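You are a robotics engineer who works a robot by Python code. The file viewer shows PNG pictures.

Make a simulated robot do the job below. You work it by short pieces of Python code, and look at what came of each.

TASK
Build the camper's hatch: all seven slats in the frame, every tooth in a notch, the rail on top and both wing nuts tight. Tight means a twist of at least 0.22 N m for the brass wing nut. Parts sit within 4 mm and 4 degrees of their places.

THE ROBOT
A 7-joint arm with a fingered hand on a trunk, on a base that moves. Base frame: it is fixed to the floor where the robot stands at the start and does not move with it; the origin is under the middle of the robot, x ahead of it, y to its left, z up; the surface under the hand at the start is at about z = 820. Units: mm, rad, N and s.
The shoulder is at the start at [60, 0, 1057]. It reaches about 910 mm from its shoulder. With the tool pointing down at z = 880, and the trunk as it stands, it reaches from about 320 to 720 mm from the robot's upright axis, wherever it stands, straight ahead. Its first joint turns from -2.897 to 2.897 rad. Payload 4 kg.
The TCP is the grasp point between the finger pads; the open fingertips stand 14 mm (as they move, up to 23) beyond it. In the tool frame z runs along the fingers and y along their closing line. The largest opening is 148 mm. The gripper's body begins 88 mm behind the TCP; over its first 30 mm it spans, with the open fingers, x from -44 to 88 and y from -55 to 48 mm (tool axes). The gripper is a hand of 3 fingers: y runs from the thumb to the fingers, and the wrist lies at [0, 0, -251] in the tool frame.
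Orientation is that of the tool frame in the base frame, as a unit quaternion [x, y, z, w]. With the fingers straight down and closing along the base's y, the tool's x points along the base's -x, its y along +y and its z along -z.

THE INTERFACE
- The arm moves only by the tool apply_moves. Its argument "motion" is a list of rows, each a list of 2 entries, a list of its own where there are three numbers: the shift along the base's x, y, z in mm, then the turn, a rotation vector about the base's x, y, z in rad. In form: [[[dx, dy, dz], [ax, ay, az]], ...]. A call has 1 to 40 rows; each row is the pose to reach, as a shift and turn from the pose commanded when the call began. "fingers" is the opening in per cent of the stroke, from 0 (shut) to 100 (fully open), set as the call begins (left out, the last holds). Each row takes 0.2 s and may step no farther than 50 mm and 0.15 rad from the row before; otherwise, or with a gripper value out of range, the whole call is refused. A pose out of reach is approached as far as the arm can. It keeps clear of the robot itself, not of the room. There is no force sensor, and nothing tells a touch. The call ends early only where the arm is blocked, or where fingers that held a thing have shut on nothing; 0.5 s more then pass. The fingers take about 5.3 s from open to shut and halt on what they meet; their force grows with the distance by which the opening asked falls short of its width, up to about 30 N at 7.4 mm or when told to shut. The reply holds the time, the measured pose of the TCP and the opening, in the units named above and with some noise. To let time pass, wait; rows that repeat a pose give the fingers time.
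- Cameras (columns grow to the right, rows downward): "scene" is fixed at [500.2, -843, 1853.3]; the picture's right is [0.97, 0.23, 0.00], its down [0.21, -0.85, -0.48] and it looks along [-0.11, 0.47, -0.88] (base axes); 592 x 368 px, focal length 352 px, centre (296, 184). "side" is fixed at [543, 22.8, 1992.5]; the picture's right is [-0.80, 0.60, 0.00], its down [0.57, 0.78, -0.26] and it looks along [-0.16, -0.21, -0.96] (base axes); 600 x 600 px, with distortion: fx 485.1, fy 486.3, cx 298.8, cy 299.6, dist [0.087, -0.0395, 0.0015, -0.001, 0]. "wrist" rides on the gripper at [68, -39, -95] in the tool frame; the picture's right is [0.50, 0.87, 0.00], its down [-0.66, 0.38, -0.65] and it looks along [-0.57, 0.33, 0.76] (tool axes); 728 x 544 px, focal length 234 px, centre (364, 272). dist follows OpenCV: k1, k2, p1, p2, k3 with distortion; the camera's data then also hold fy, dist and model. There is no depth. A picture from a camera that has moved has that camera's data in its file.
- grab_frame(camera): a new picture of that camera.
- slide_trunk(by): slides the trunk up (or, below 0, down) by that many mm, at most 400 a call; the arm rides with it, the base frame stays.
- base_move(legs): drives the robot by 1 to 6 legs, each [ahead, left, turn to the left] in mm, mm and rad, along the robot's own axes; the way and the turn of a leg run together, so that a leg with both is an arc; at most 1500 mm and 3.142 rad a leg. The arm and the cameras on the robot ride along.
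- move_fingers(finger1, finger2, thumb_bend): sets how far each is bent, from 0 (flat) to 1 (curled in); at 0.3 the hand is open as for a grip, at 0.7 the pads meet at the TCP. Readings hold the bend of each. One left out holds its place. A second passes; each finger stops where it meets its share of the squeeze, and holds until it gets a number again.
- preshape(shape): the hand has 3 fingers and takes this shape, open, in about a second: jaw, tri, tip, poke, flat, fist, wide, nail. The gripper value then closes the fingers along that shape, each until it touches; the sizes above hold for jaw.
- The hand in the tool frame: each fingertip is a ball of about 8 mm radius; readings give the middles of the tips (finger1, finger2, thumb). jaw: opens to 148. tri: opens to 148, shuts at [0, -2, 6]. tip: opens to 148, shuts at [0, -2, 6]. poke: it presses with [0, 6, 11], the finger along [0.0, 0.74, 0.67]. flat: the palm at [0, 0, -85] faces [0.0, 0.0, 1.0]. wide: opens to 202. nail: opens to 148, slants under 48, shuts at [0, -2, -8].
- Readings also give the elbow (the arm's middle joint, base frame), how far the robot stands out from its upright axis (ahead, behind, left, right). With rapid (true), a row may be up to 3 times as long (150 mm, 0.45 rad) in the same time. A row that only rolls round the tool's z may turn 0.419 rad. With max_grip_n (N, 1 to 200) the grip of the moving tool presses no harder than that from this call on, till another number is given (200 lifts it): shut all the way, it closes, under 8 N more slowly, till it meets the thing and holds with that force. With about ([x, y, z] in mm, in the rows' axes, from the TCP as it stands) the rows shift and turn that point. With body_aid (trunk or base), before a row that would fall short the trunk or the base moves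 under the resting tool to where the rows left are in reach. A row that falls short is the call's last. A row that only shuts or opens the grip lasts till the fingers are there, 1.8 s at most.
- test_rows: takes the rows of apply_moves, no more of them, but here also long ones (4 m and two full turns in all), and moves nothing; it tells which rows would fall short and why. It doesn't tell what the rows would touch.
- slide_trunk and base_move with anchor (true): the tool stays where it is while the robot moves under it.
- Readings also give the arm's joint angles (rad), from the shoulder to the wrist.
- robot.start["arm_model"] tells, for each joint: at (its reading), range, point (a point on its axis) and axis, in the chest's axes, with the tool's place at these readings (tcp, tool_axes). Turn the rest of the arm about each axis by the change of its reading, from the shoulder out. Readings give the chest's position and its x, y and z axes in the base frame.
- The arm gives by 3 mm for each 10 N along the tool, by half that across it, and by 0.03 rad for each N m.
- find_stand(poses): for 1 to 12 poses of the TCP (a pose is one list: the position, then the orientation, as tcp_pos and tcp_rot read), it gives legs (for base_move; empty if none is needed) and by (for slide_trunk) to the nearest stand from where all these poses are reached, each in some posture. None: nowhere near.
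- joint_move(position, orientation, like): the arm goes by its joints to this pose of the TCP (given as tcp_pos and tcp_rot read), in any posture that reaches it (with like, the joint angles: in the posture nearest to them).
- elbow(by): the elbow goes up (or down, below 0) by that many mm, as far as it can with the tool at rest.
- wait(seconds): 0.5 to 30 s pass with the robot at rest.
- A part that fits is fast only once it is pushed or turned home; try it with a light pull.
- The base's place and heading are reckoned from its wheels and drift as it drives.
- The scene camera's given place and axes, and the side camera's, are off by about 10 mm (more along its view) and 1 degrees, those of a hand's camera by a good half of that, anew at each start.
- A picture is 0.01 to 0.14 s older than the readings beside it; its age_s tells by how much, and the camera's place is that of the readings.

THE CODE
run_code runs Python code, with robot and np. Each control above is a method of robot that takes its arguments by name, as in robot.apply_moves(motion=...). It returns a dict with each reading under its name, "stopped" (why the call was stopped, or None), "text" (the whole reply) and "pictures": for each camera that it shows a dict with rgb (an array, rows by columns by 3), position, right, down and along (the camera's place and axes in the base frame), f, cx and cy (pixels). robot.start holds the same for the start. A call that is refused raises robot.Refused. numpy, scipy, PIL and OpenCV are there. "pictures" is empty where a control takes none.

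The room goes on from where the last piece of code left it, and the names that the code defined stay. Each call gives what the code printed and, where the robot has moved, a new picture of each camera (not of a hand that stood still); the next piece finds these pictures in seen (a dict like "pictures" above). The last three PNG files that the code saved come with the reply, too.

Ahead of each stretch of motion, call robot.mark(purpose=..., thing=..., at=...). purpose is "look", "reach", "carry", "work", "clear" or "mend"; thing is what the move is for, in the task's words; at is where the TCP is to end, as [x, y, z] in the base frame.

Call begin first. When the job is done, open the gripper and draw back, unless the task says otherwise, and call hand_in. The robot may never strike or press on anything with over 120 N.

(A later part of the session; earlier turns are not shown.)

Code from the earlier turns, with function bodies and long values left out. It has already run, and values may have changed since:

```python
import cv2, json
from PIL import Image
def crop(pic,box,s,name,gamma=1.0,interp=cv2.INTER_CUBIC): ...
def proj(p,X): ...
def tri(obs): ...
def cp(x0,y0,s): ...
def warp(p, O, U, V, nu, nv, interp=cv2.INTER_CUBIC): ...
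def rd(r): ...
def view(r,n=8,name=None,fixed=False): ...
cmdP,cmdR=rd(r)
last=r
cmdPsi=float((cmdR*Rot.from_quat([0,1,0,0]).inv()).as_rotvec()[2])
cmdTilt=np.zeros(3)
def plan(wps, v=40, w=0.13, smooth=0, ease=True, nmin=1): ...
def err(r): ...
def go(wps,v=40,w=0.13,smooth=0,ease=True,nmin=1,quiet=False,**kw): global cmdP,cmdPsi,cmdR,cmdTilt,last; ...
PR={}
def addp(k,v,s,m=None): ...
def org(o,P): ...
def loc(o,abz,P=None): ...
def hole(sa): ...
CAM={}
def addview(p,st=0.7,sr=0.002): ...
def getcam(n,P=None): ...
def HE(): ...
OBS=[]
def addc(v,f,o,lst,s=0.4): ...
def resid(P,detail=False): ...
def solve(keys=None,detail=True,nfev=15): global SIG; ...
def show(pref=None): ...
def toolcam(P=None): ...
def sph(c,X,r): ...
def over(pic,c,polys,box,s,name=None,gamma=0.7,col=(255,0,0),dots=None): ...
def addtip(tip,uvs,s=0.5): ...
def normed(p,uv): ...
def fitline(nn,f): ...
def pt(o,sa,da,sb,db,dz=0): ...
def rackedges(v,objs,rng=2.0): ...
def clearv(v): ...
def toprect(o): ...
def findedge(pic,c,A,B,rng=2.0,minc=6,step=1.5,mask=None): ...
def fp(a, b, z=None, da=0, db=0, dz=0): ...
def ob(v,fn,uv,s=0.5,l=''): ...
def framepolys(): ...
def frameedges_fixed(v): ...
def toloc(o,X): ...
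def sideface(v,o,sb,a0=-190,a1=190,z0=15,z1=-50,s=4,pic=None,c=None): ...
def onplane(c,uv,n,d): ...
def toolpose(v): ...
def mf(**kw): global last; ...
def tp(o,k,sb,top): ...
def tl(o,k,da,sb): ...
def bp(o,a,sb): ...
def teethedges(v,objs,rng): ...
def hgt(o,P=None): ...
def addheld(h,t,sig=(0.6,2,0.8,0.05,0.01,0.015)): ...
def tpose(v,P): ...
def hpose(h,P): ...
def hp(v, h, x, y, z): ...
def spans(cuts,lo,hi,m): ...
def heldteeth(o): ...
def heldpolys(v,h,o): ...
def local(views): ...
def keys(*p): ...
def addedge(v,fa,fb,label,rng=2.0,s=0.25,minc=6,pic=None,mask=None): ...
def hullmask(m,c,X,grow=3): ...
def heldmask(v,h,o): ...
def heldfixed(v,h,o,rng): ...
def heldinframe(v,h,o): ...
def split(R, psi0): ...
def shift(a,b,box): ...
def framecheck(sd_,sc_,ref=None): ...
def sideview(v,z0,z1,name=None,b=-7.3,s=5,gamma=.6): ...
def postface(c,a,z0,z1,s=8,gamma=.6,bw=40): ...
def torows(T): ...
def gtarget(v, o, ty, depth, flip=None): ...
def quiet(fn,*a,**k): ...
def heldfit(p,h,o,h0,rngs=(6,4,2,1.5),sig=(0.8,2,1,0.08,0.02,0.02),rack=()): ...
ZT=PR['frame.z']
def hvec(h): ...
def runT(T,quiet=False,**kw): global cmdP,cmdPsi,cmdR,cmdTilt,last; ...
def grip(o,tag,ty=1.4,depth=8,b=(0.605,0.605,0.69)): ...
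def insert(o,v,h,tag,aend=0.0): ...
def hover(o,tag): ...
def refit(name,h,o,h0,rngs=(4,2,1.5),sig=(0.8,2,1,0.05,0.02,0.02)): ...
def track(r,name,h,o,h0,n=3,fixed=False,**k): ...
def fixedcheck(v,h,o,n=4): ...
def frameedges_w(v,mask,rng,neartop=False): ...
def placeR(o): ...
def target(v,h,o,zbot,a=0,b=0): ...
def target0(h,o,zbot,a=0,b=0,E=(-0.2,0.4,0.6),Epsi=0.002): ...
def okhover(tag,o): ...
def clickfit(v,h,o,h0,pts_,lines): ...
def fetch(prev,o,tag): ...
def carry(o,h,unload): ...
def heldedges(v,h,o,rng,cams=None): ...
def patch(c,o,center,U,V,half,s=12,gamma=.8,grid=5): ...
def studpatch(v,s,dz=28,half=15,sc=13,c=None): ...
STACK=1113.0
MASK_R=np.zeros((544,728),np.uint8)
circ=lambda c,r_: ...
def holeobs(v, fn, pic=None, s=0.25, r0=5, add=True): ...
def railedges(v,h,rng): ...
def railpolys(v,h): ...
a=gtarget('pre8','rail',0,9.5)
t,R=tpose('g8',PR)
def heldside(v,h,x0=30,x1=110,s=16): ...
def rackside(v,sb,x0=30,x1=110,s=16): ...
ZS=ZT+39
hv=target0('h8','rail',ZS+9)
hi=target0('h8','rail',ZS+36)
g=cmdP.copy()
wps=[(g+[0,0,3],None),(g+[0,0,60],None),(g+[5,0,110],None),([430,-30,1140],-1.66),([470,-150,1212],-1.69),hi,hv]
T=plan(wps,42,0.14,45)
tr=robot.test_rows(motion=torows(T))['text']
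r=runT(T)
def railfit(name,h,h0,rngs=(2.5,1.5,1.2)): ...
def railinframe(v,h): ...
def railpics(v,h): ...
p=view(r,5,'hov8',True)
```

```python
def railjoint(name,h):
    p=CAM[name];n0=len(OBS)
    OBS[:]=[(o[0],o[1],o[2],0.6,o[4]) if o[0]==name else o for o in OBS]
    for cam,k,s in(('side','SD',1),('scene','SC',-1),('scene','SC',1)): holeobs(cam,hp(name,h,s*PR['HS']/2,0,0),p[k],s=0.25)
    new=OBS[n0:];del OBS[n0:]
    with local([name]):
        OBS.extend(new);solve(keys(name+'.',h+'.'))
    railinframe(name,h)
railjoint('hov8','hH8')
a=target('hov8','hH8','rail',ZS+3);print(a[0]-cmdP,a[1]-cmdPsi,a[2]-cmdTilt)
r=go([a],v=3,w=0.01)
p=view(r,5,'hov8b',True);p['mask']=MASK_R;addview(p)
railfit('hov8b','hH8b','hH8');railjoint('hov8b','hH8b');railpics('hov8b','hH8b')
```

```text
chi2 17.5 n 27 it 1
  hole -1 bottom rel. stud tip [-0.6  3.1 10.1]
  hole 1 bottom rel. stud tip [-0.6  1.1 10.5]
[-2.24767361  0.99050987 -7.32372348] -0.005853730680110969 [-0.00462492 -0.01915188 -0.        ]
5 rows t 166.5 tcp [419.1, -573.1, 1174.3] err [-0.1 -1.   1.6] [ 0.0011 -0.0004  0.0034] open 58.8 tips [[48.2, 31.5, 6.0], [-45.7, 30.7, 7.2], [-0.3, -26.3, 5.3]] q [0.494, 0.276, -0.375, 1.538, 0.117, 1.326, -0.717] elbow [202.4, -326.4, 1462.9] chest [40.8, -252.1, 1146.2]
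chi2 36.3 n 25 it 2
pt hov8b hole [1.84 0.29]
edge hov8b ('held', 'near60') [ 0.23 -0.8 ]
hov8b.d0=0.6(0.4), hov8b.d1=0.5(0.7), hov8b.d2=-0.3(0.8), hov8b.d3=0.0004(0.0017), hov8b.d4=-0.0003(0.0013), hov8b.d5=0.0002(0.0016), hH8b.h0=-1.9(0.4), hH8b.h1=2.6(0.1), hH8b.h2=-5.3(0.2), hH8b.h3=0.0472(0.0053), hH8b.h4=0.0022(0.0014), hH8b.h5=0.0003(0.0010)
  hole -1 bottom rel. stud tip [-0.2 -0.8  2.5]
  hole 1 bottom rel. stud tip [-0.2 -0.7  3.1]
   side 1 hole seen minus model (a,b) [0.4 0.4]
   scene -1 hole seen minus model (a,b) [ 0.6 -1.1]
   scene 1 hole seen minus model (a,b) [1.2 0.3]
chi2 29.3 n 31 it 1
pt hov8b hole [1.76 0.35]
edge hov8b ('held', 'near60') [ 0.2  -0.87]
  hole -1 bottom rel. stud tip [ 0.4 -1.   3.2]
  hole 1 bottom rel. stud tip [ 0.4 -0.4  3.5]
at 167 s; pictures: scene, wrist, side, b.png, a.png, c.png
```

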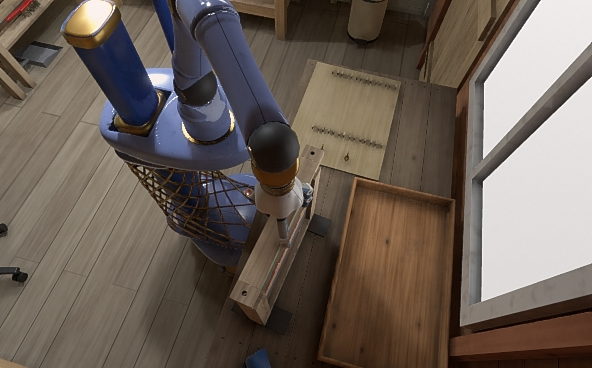

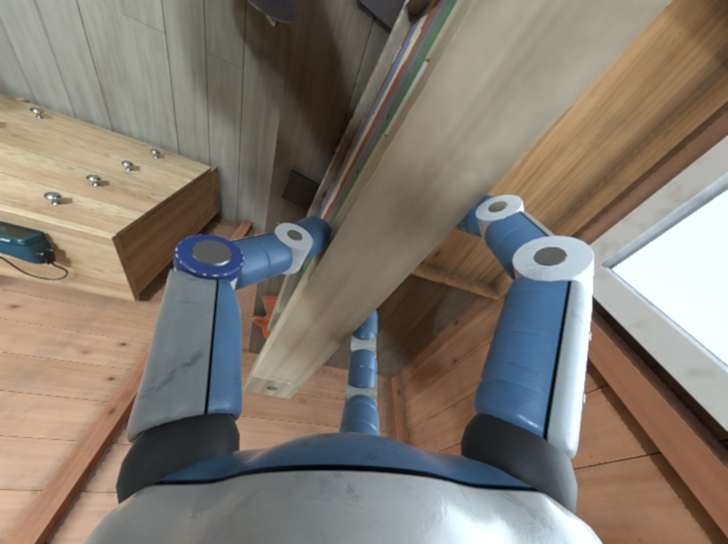

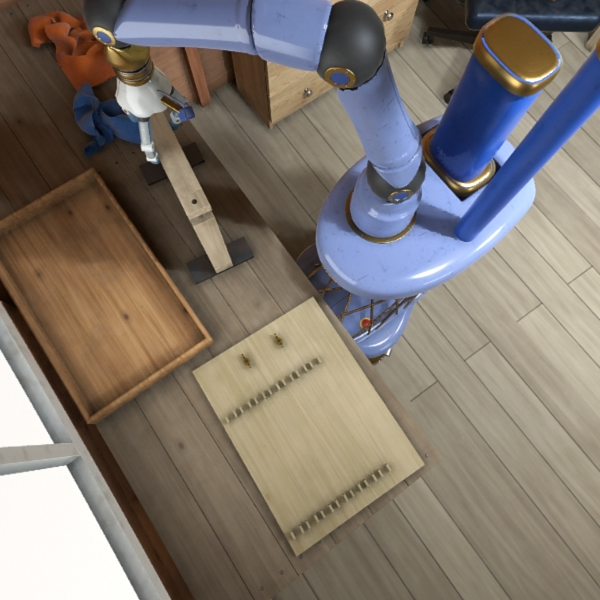

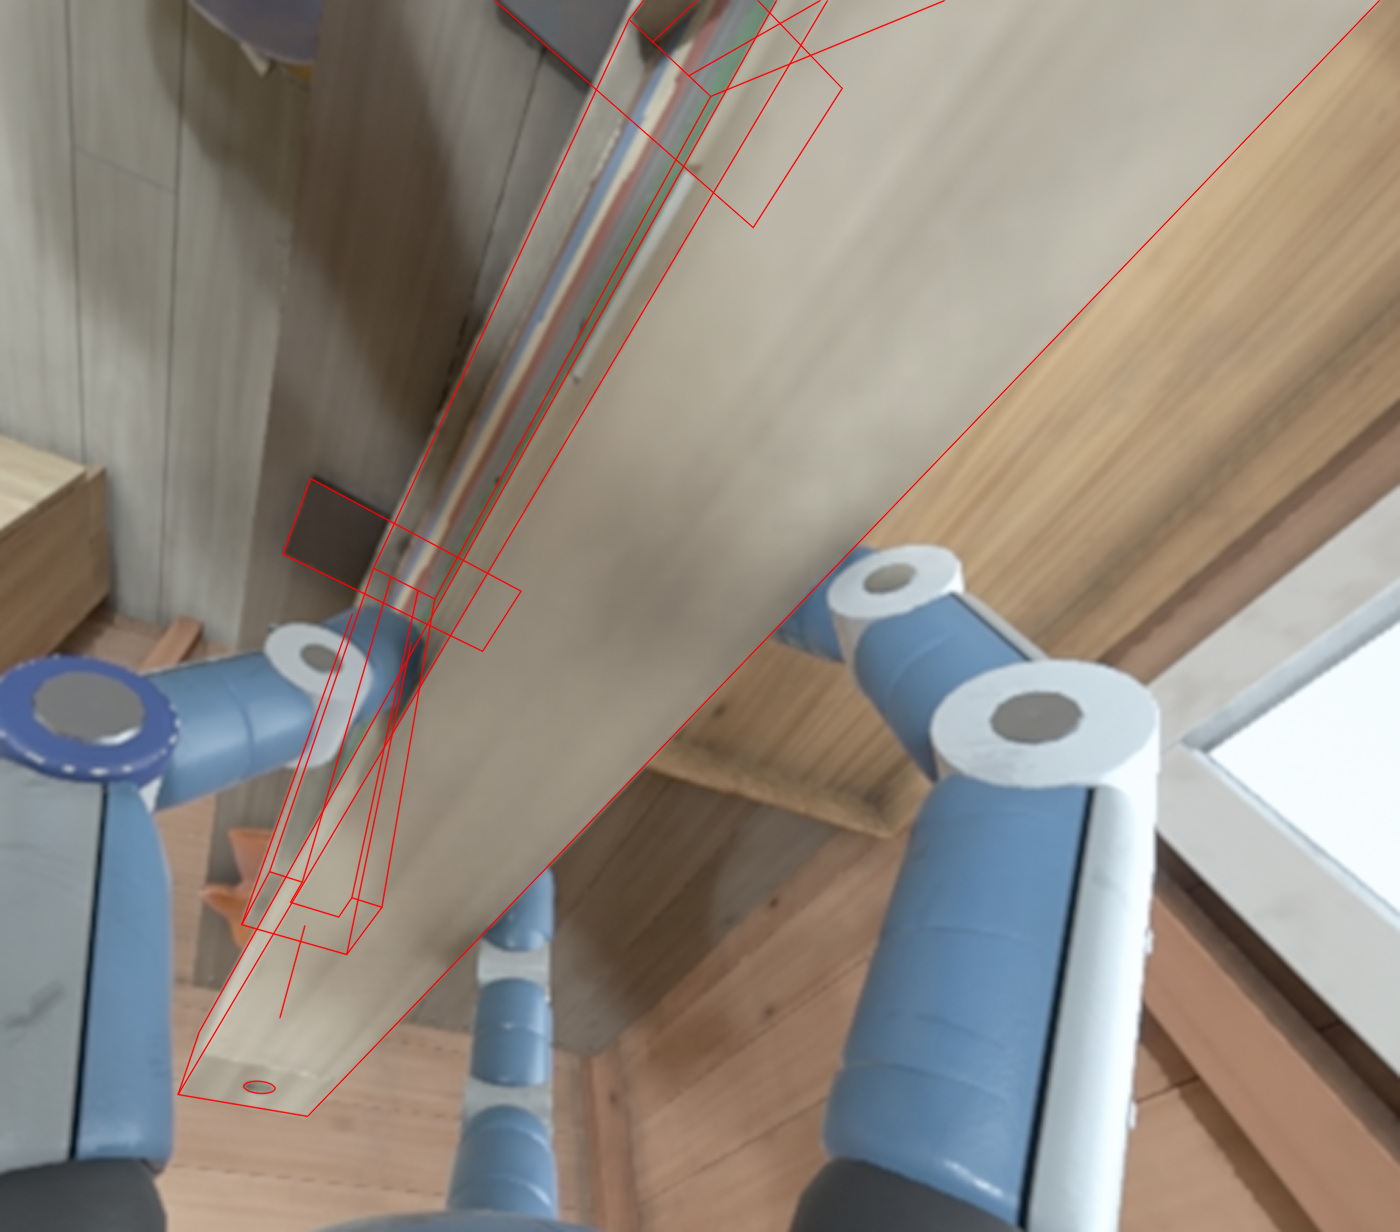

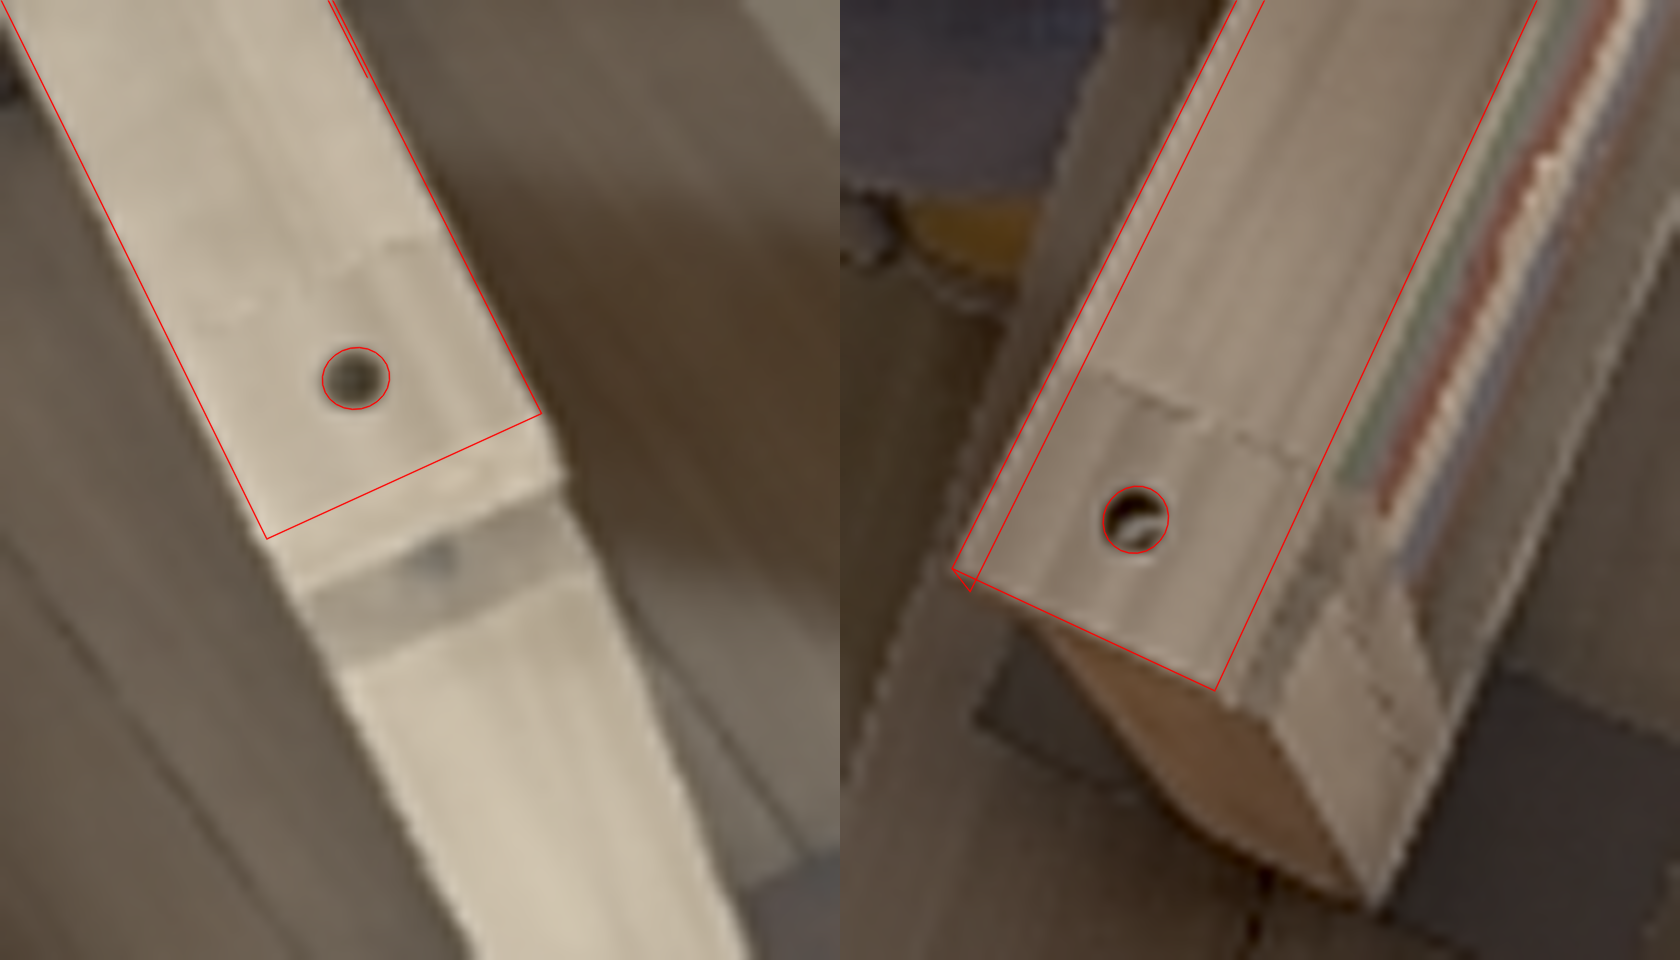

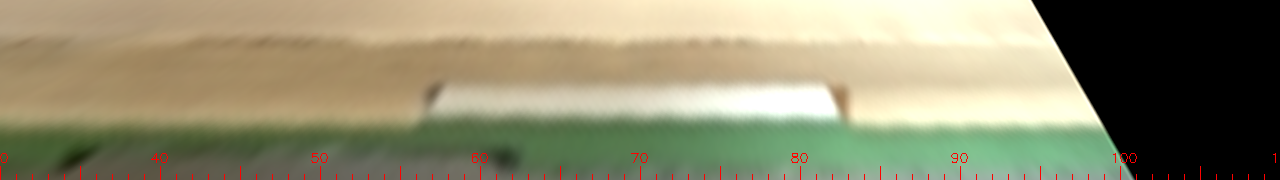

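```python
a=target('hov8b','hH8b','rail',ZS+1);b=target('hov8b','hH8b','rail',ZS-6);print(a[0]-cmdP,a[1]-cmdPsi,a[2]-cmdTilt)
r=go([a,b],v=2.5,w=0.012)
p=view(r,4,'ent8',True);p['mask']=MASK_R;addview(p)
railfit('ent8','hE8','hH8b',rngs=(4,2,1.2));railpics('ent8','hE8')
```

```text
[ 0.30819925 -0.45067596 -2.42553321] 0.0018986147983151014 [-0.00420414 -0.02033281 -0.        ]
7 rows t 168.3 tcp [419.4, -571.5, 1164.7] err [-0.1  1.1  1.4] [-0.003   0.0049 -0.0001] open 58.8 tips [[48.2, 31.5, 6.0], [-45.7, 30.7, 7.2], [-0.3, -26.3, 5.3]] q [0.494, 0.267, -0.374, 1.578, 0.126, 1.281, -0.724] elbow [201.8, -322.2, 1463.3] chest [40.8, -252.0, 1146.2]
chi2 33.0 n 25 it 1
pt ent8 hole [0.68 0.21]
edge ent8 ('held', 'near-180') [-0.49  1.28]
edge ent8 ('held', 'near60') [ 0.28 -0.89]
ent8.d0=0.6(0.4), ent8.d1=-0.1(0.7), ent8.d2=-0.5(0.8), ent8.d3=0.0009(0.0017), ent8.d4=-0.0007(0.0013), ent8.d5=0.0008(0.0016), hE8.h0=-1.8(0.4), hE8.h1=2.6(0.1), hE8.h2=-5.2(0.2), hE8.h3=0.0395(0.0053), hE8.h4=-0.0000(0.0013), hE8.h5=0.0027(0.0009)
  hole -1 bottom rel. stud tip [ 0.8 -0.9 -6.2]
  hole 1 bottom rel. stud tip [ 0.8  0.4 -8. ]
   side 1 hole seen minus model (a,b) [-1.  -0.2]
   scene -1 hole seen minus model (a,b) [-0.6 -0.5]
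   scene 1 hole seen minus model (a,b) [ 1.  -0.7]
at 168 s; pictures: scene, wrist, side, b.png, a.png, c.png
```

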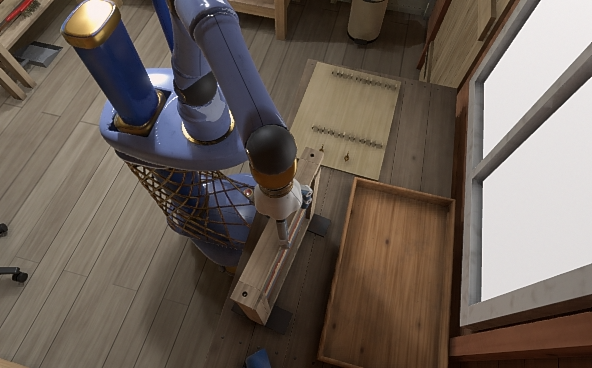

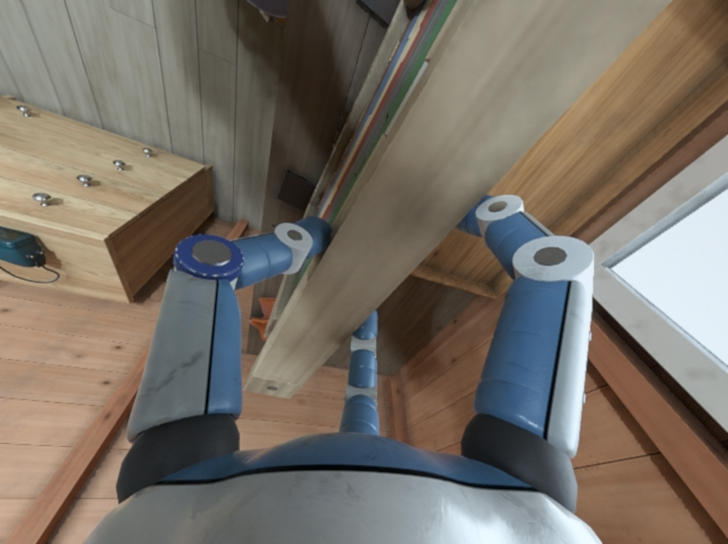

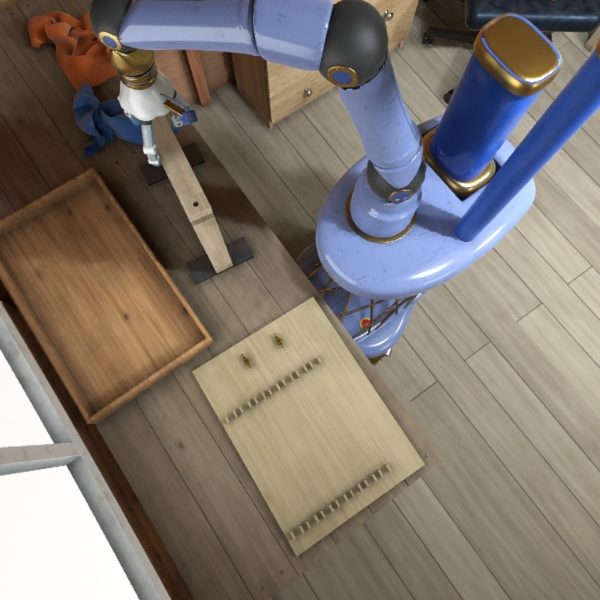

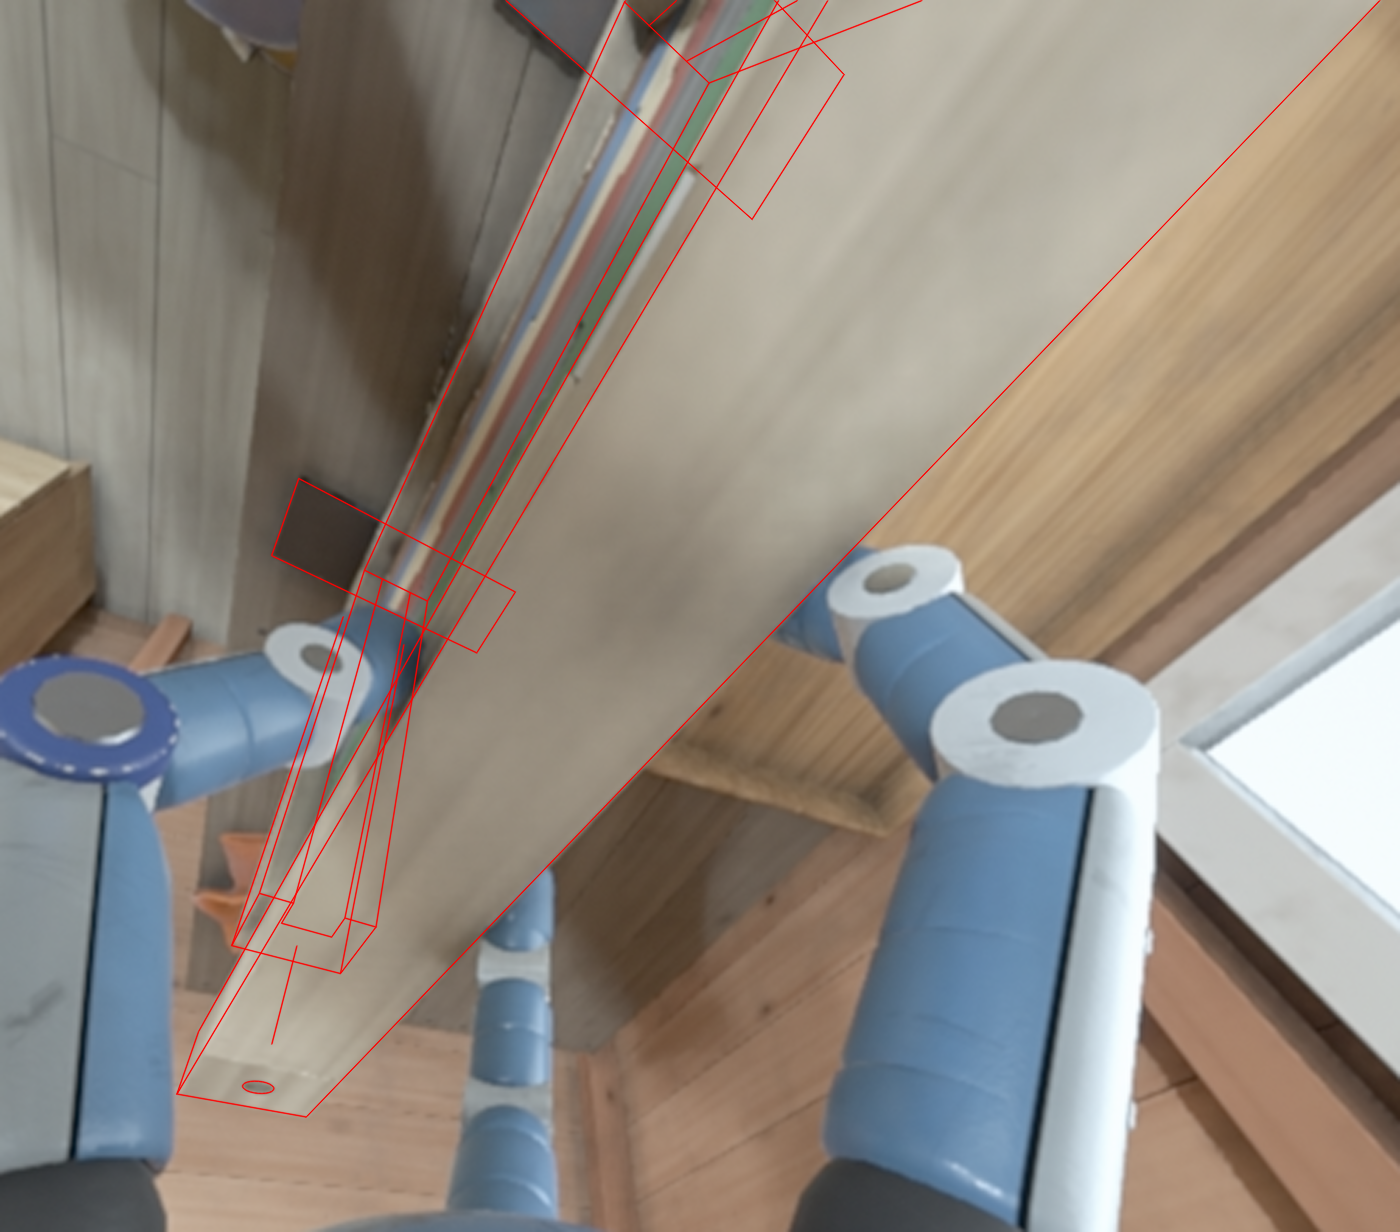

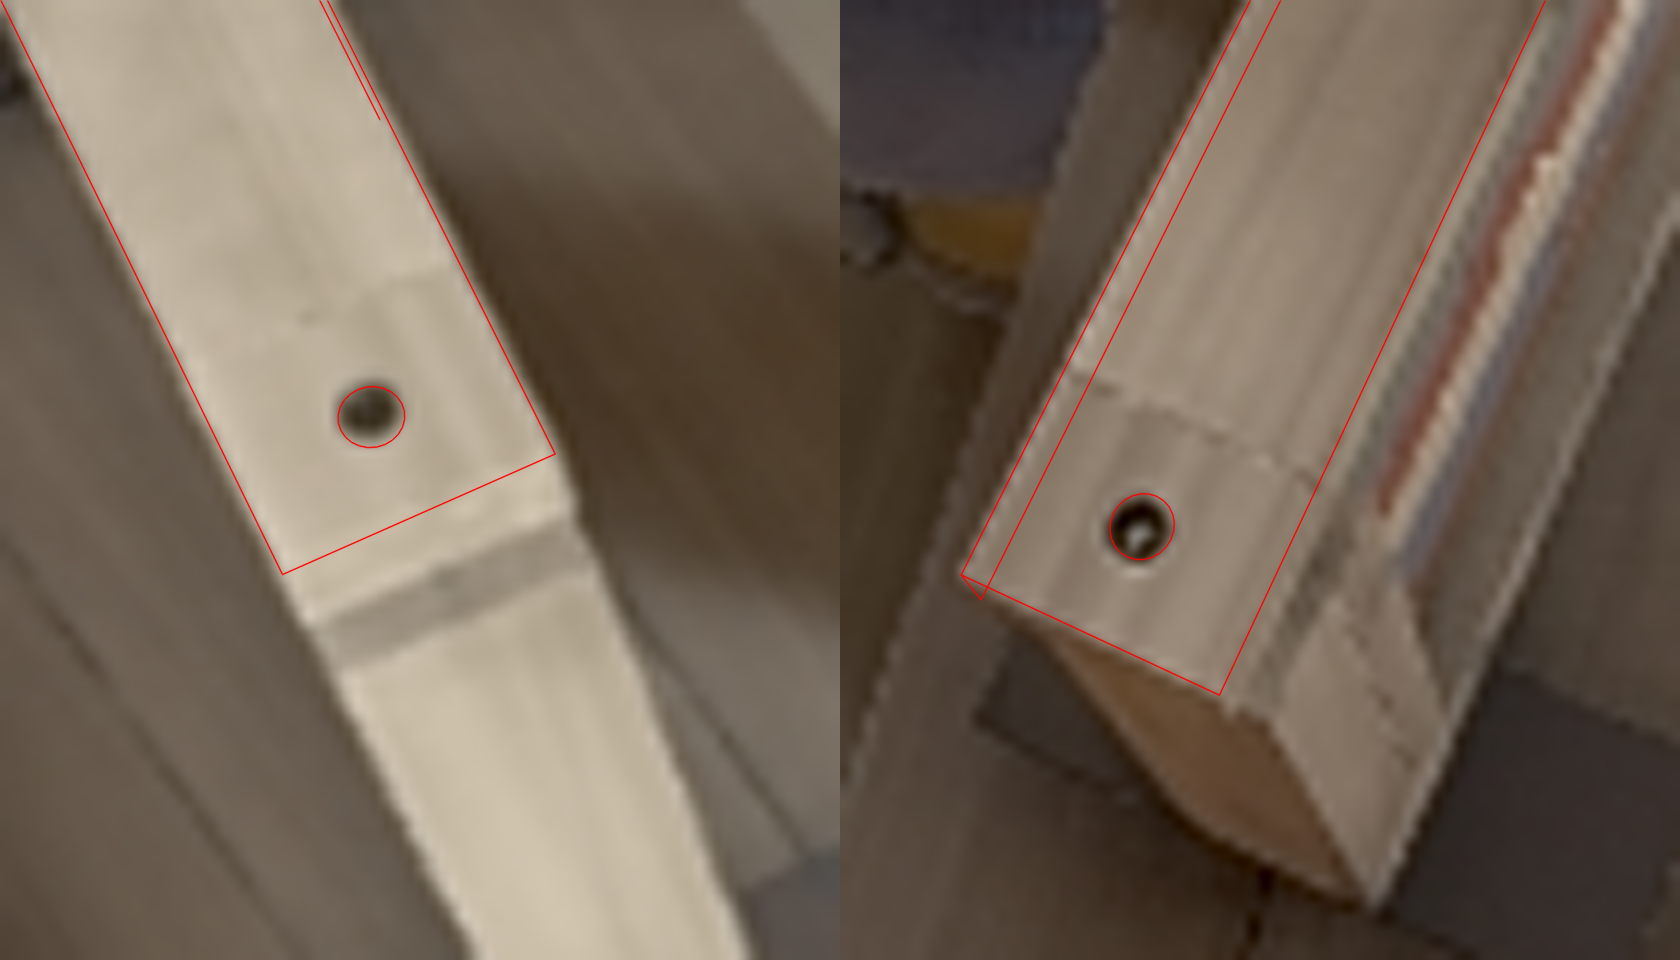

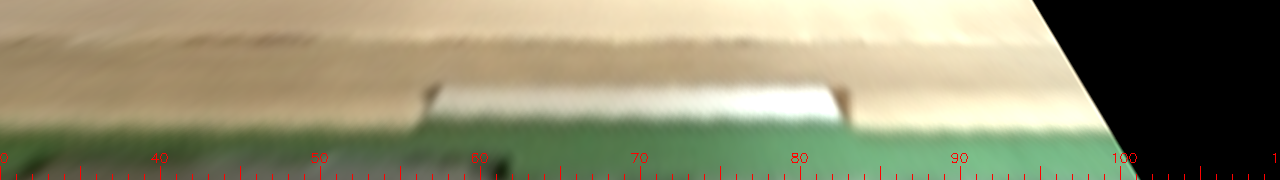

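```python
b=target('ent8','hE8','rail',ZT-1.5,a=0.2);print(b[0]-cmdP,b[1]-cmdPsi,b[2]-cmdTilt)
b=(b[0],(b[1]+cmdPsi)/2,(b[2]+cmdTilt)/2)
r=go([(b[0]+[0,0,22],b[1],b[2]),b],v=6,w=0.012)
p=view(r,4,'seat8',True);p['mask']=MASK_R;addview(p)
railfit('seat8','hS8','hE8',rngs=(4,2,1.2));railpics('seat8','hS8');framecheck(p['SD'],p['SC'])
```

```text
[  0.17210509  -0.78208316 -33.3709843 ] 0.003740046095777938 [0.00602447 0.0018698  0.        ]
8 rows t 170.1 tcp [420.0, -573.9, 1131.1] err [ 0.3 -0.6  1.2] [-0.0048 -0.0004 -0.0048] open 58.8 tips [[48.2, 31.5, 6.0], [-45.7, 30.7, 7.2], [-0.3, -26.3, 5.3]] q [0.499, 0.29, -0.37, 1.651, 0.138, 1.187, -0.738] elbow [206.8, -326.4, 1459.5] chest [40.7, -252.1, 1146.2]
chi2 32.6 n 24 it 1
pt seat8 hole [ 0.26 -0.74]
seat8.d0=0.1(0.4), seat8.d1=0.4(0.9), seat8.d2=-0.1(0.9), seat8.d3=0.0003(0.0020), seat8.d4=0.0024(0.0013), seat8.d5=0.0022(0.0016), hS8.h0=-2.0(0.4), hS8.h1=2.8(0.1), hS8.h2=-5.6(0.2), hS8.h3=0.0537(0.0054), hS8.h4=0.0038(0.0013), hS8.h5=0.0002(0.0009)
  hole -1 bottom rel. stud tip [ -1.3  -0.3 -39.7]
  hole 1 bottom rel. stud tip [ -1.3   0.5 -40. ]
   side 1 hole seen minus model (a,b) [-4.7 -4.9]
   scene -1 hole seen minus model (a,b) [-1.1 -1.5]
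   scene 1 hole seen minus model (a,b) [ 2.1 -2.5]
side nearfoot (array([-0.  , -0.02]), 1.0) scene farpost (array([-0.01,  0.22]), 0.83) scene nearfoot (array([0.18, 0.06]), 0.98)
at 170 s; pictures: scene, wrist, side, b.png, a.png, c.png
```

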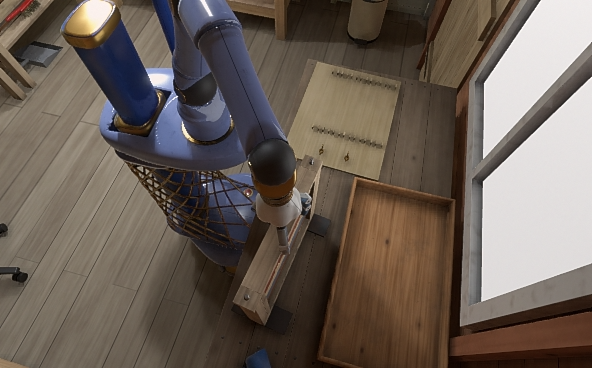

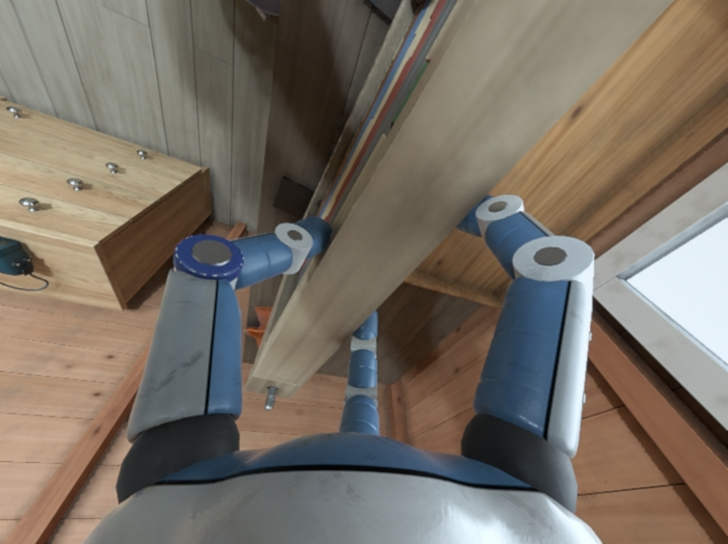

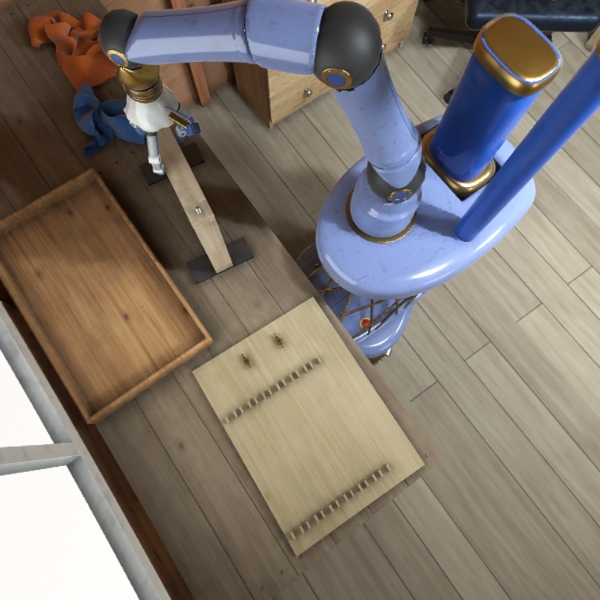

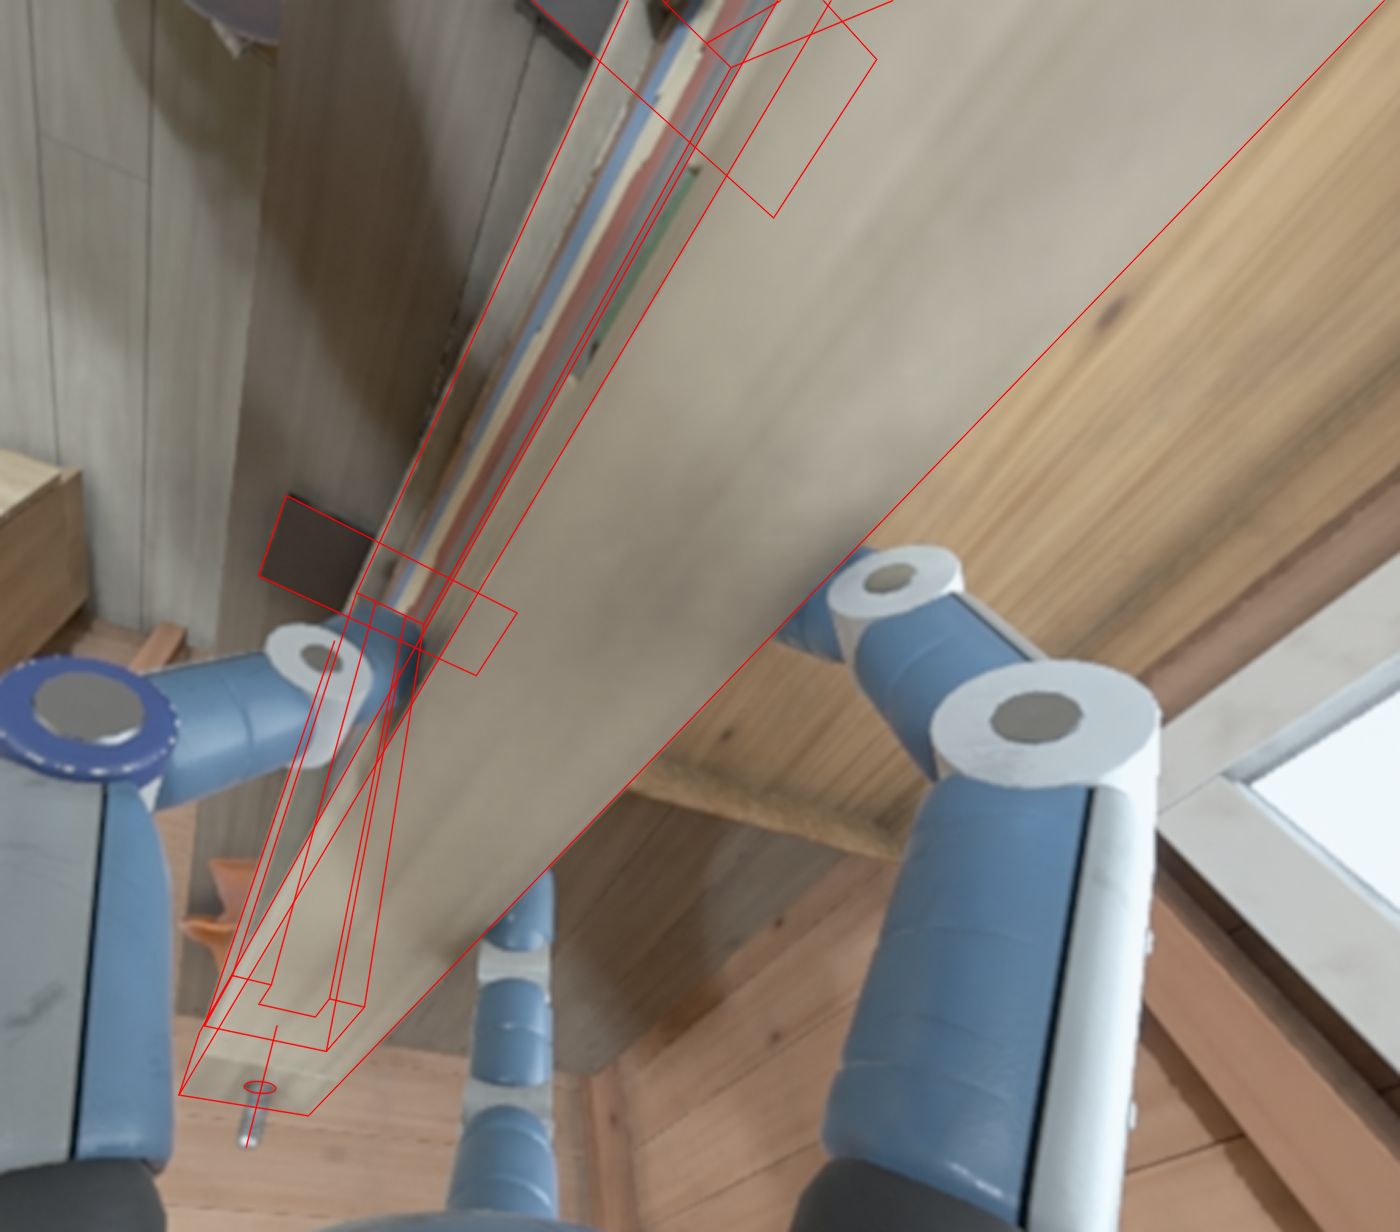

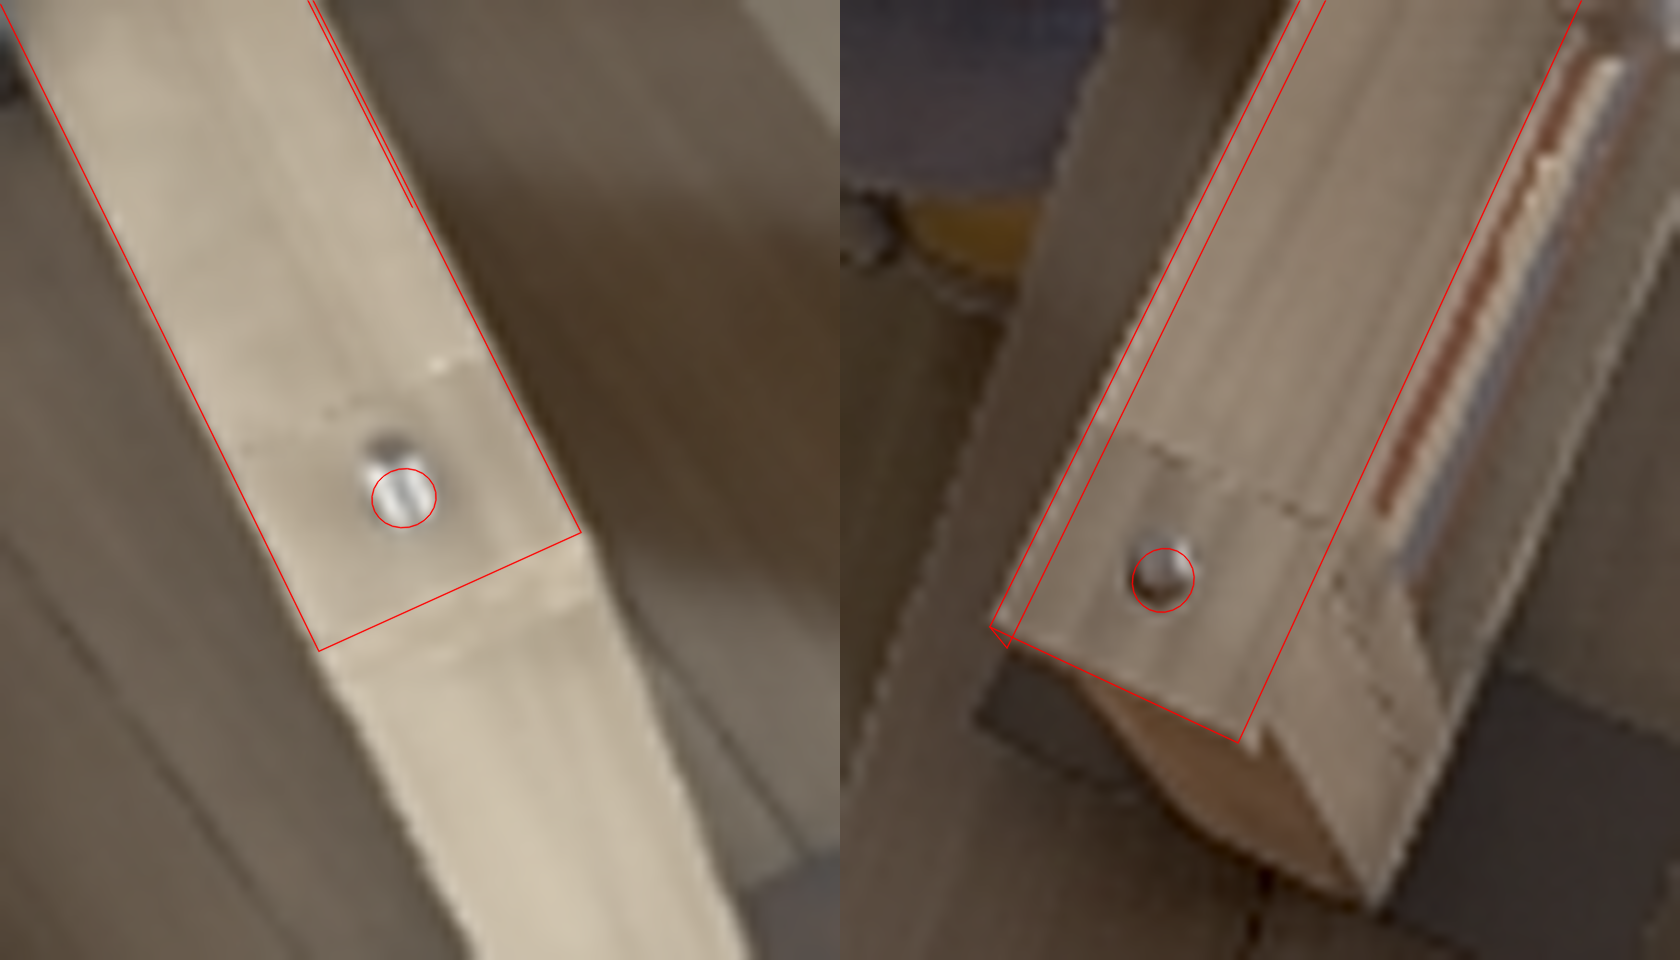

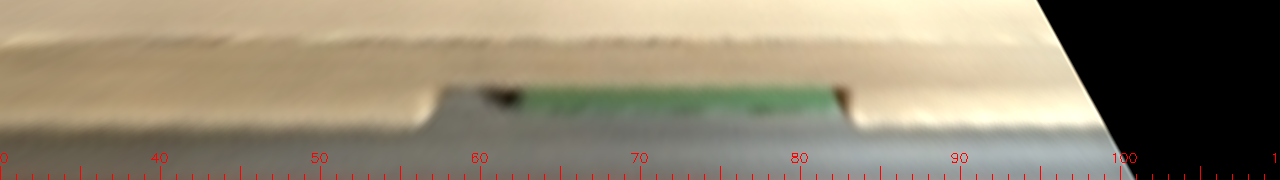

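```python
c=getcam('stand');f=cp(200,0,4)
N1,e1=tri([(getcam('stand'),f(251,237)),(getcam('in2'),cp(200,180,6)(236,706))]);N2,e2=tri([(getcam('stand'),f(177,489)),(getcam('in2'),cp(200,180,6)(597,830)),(getcam('in1'),cp(210,0,4)(160,892))])
print(N1,e1,N2,e2)
Mr=org('rail',PR)[1]
def sidepatch(v,X,half=24,s=9):
    return patch(getcam(v),v,X,Mr[0],[0,0,-1],half,s)
def facepatch(v,X,half=24,s=9):
    c=getcam(v);d=X-c['position'];d/=np.linalg.norm(d);U=np.cross(d,[0,0,1.]);U/=np.linalg.norm(U);V=np.cross(d,U)
    return patch(c,'%s el%d az%d'%(v,np.degrees(np.arcsin(-d[2])),np.degrees(np.arctan2(d@Mr[1],-d@Mr[0]))),X,U,V,half,s)
r1=[patch(getcam('stand'),'n1',N1,Mr[0],Mr[1],24,9),patch(getcam('stand'),'n2',N2,Mr[0],Mr[1],24,9),facepatch('in1',N2),facepatch('g8',N2)]
r2=[facepatch('pre8',N2),facepatch('pre6',N1),facepatch('g3',N1),facepatch('pre5',N1)]
r3=[sidepatch('g8',N2),sidepatch('pre8',N2),sidepatch('pre6',N1),sidepatch('stand',N2)]
Image.fromarray(np.vstack([np.hstack(r1),np.hstack(r2),np.hstack(r3)])).save('a.png')
```

```text
[ 449.36078921 -171.56291734  834.66165308] [array([ 0. , -0.1]), array([0.1, 0. ])] [ 539.06329013 -177.97659206  834.72286811] [array([ 0.1, -0.3]), array([0.1, 0.2]), array([0.1, 0. ])]
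at 170 s; pictures: a.png
```

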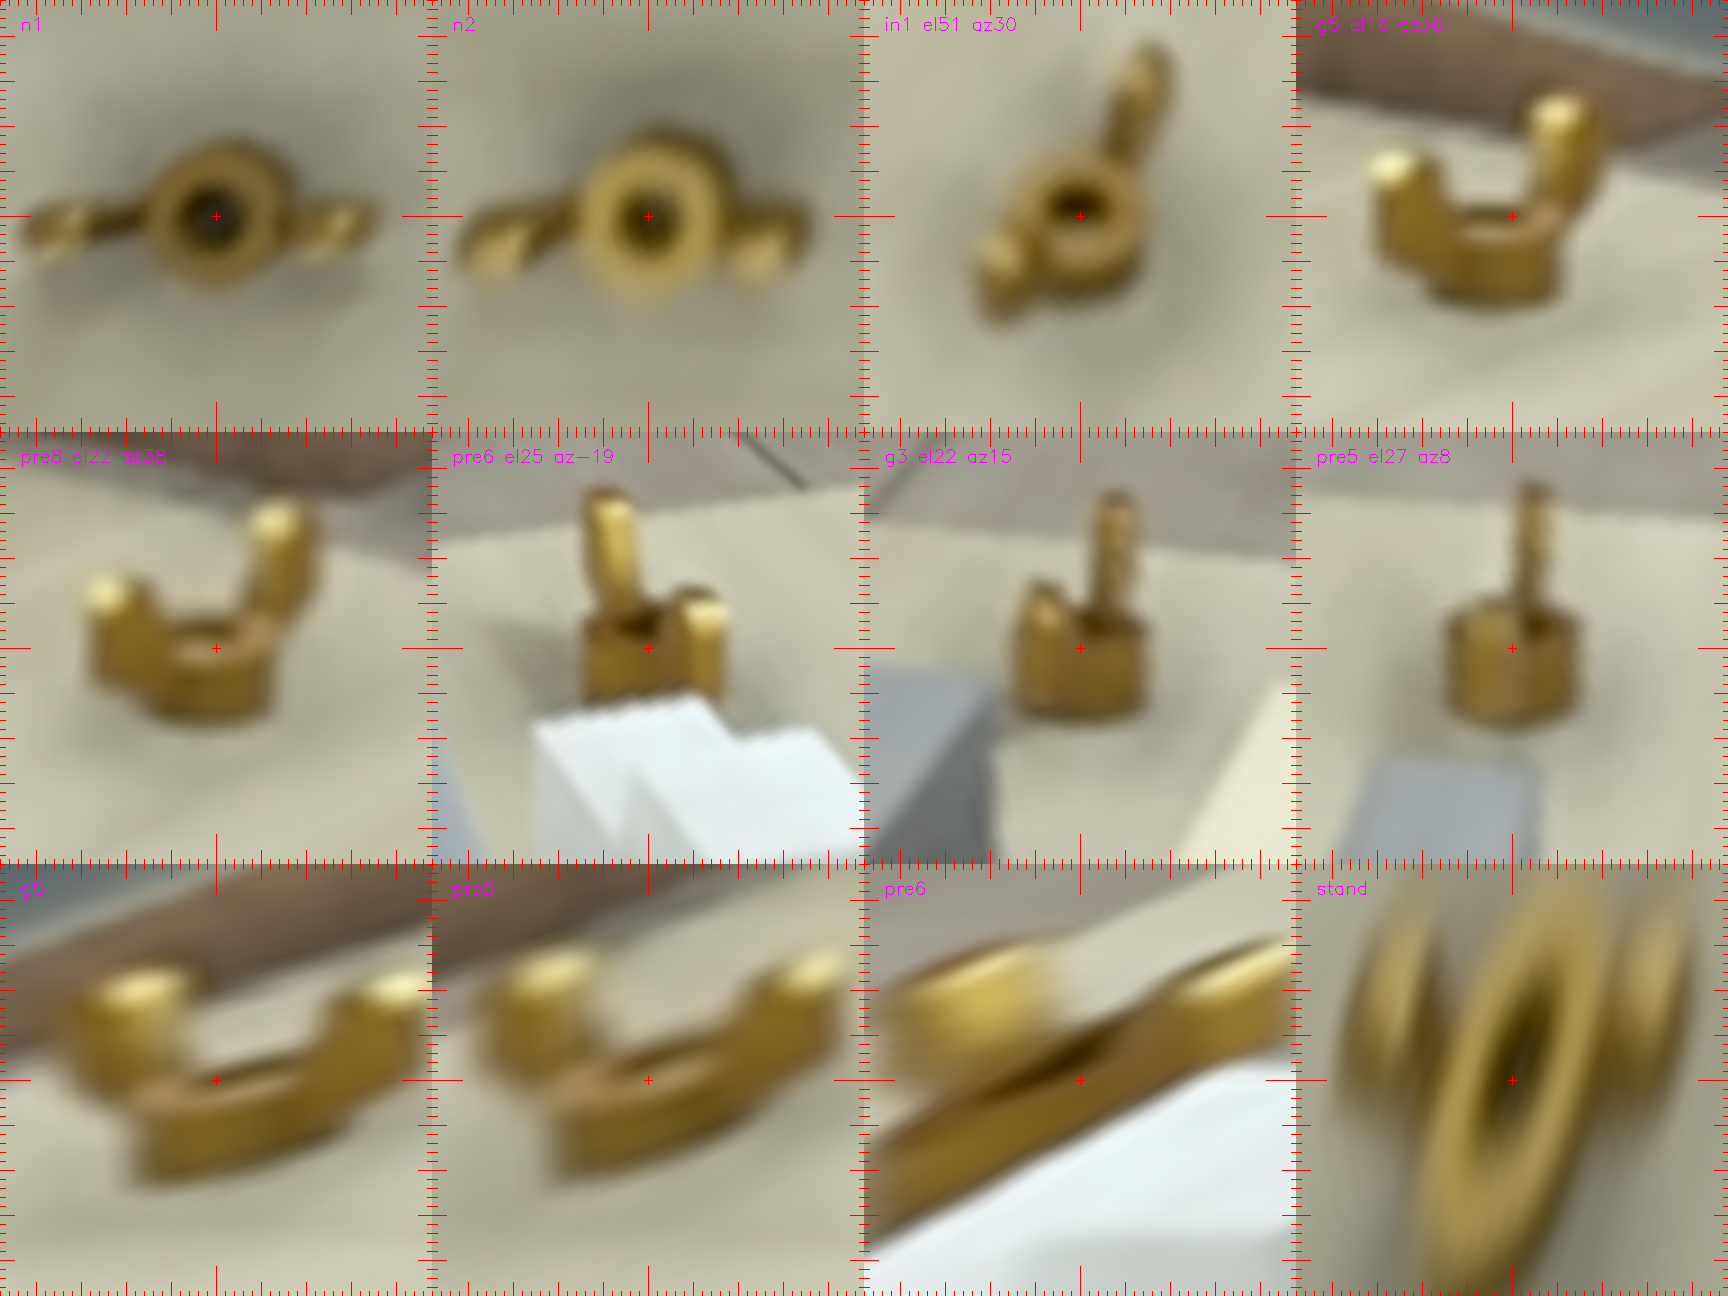

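```python
v=view(last,8,'railheld_end',fixed=True)
crop(v,(0,0,728,544),1.6,'a.png',0.8)
crop(v['SD'],(0,0,600,600),1.8,'b.png',0.8)
crop(v['SC'],(0,0,592,368),2,'c.png',0.8)
print(v['last']['text'])
```

```text
taken
at 170 s; pictures: a.png, b.png, c.png
```

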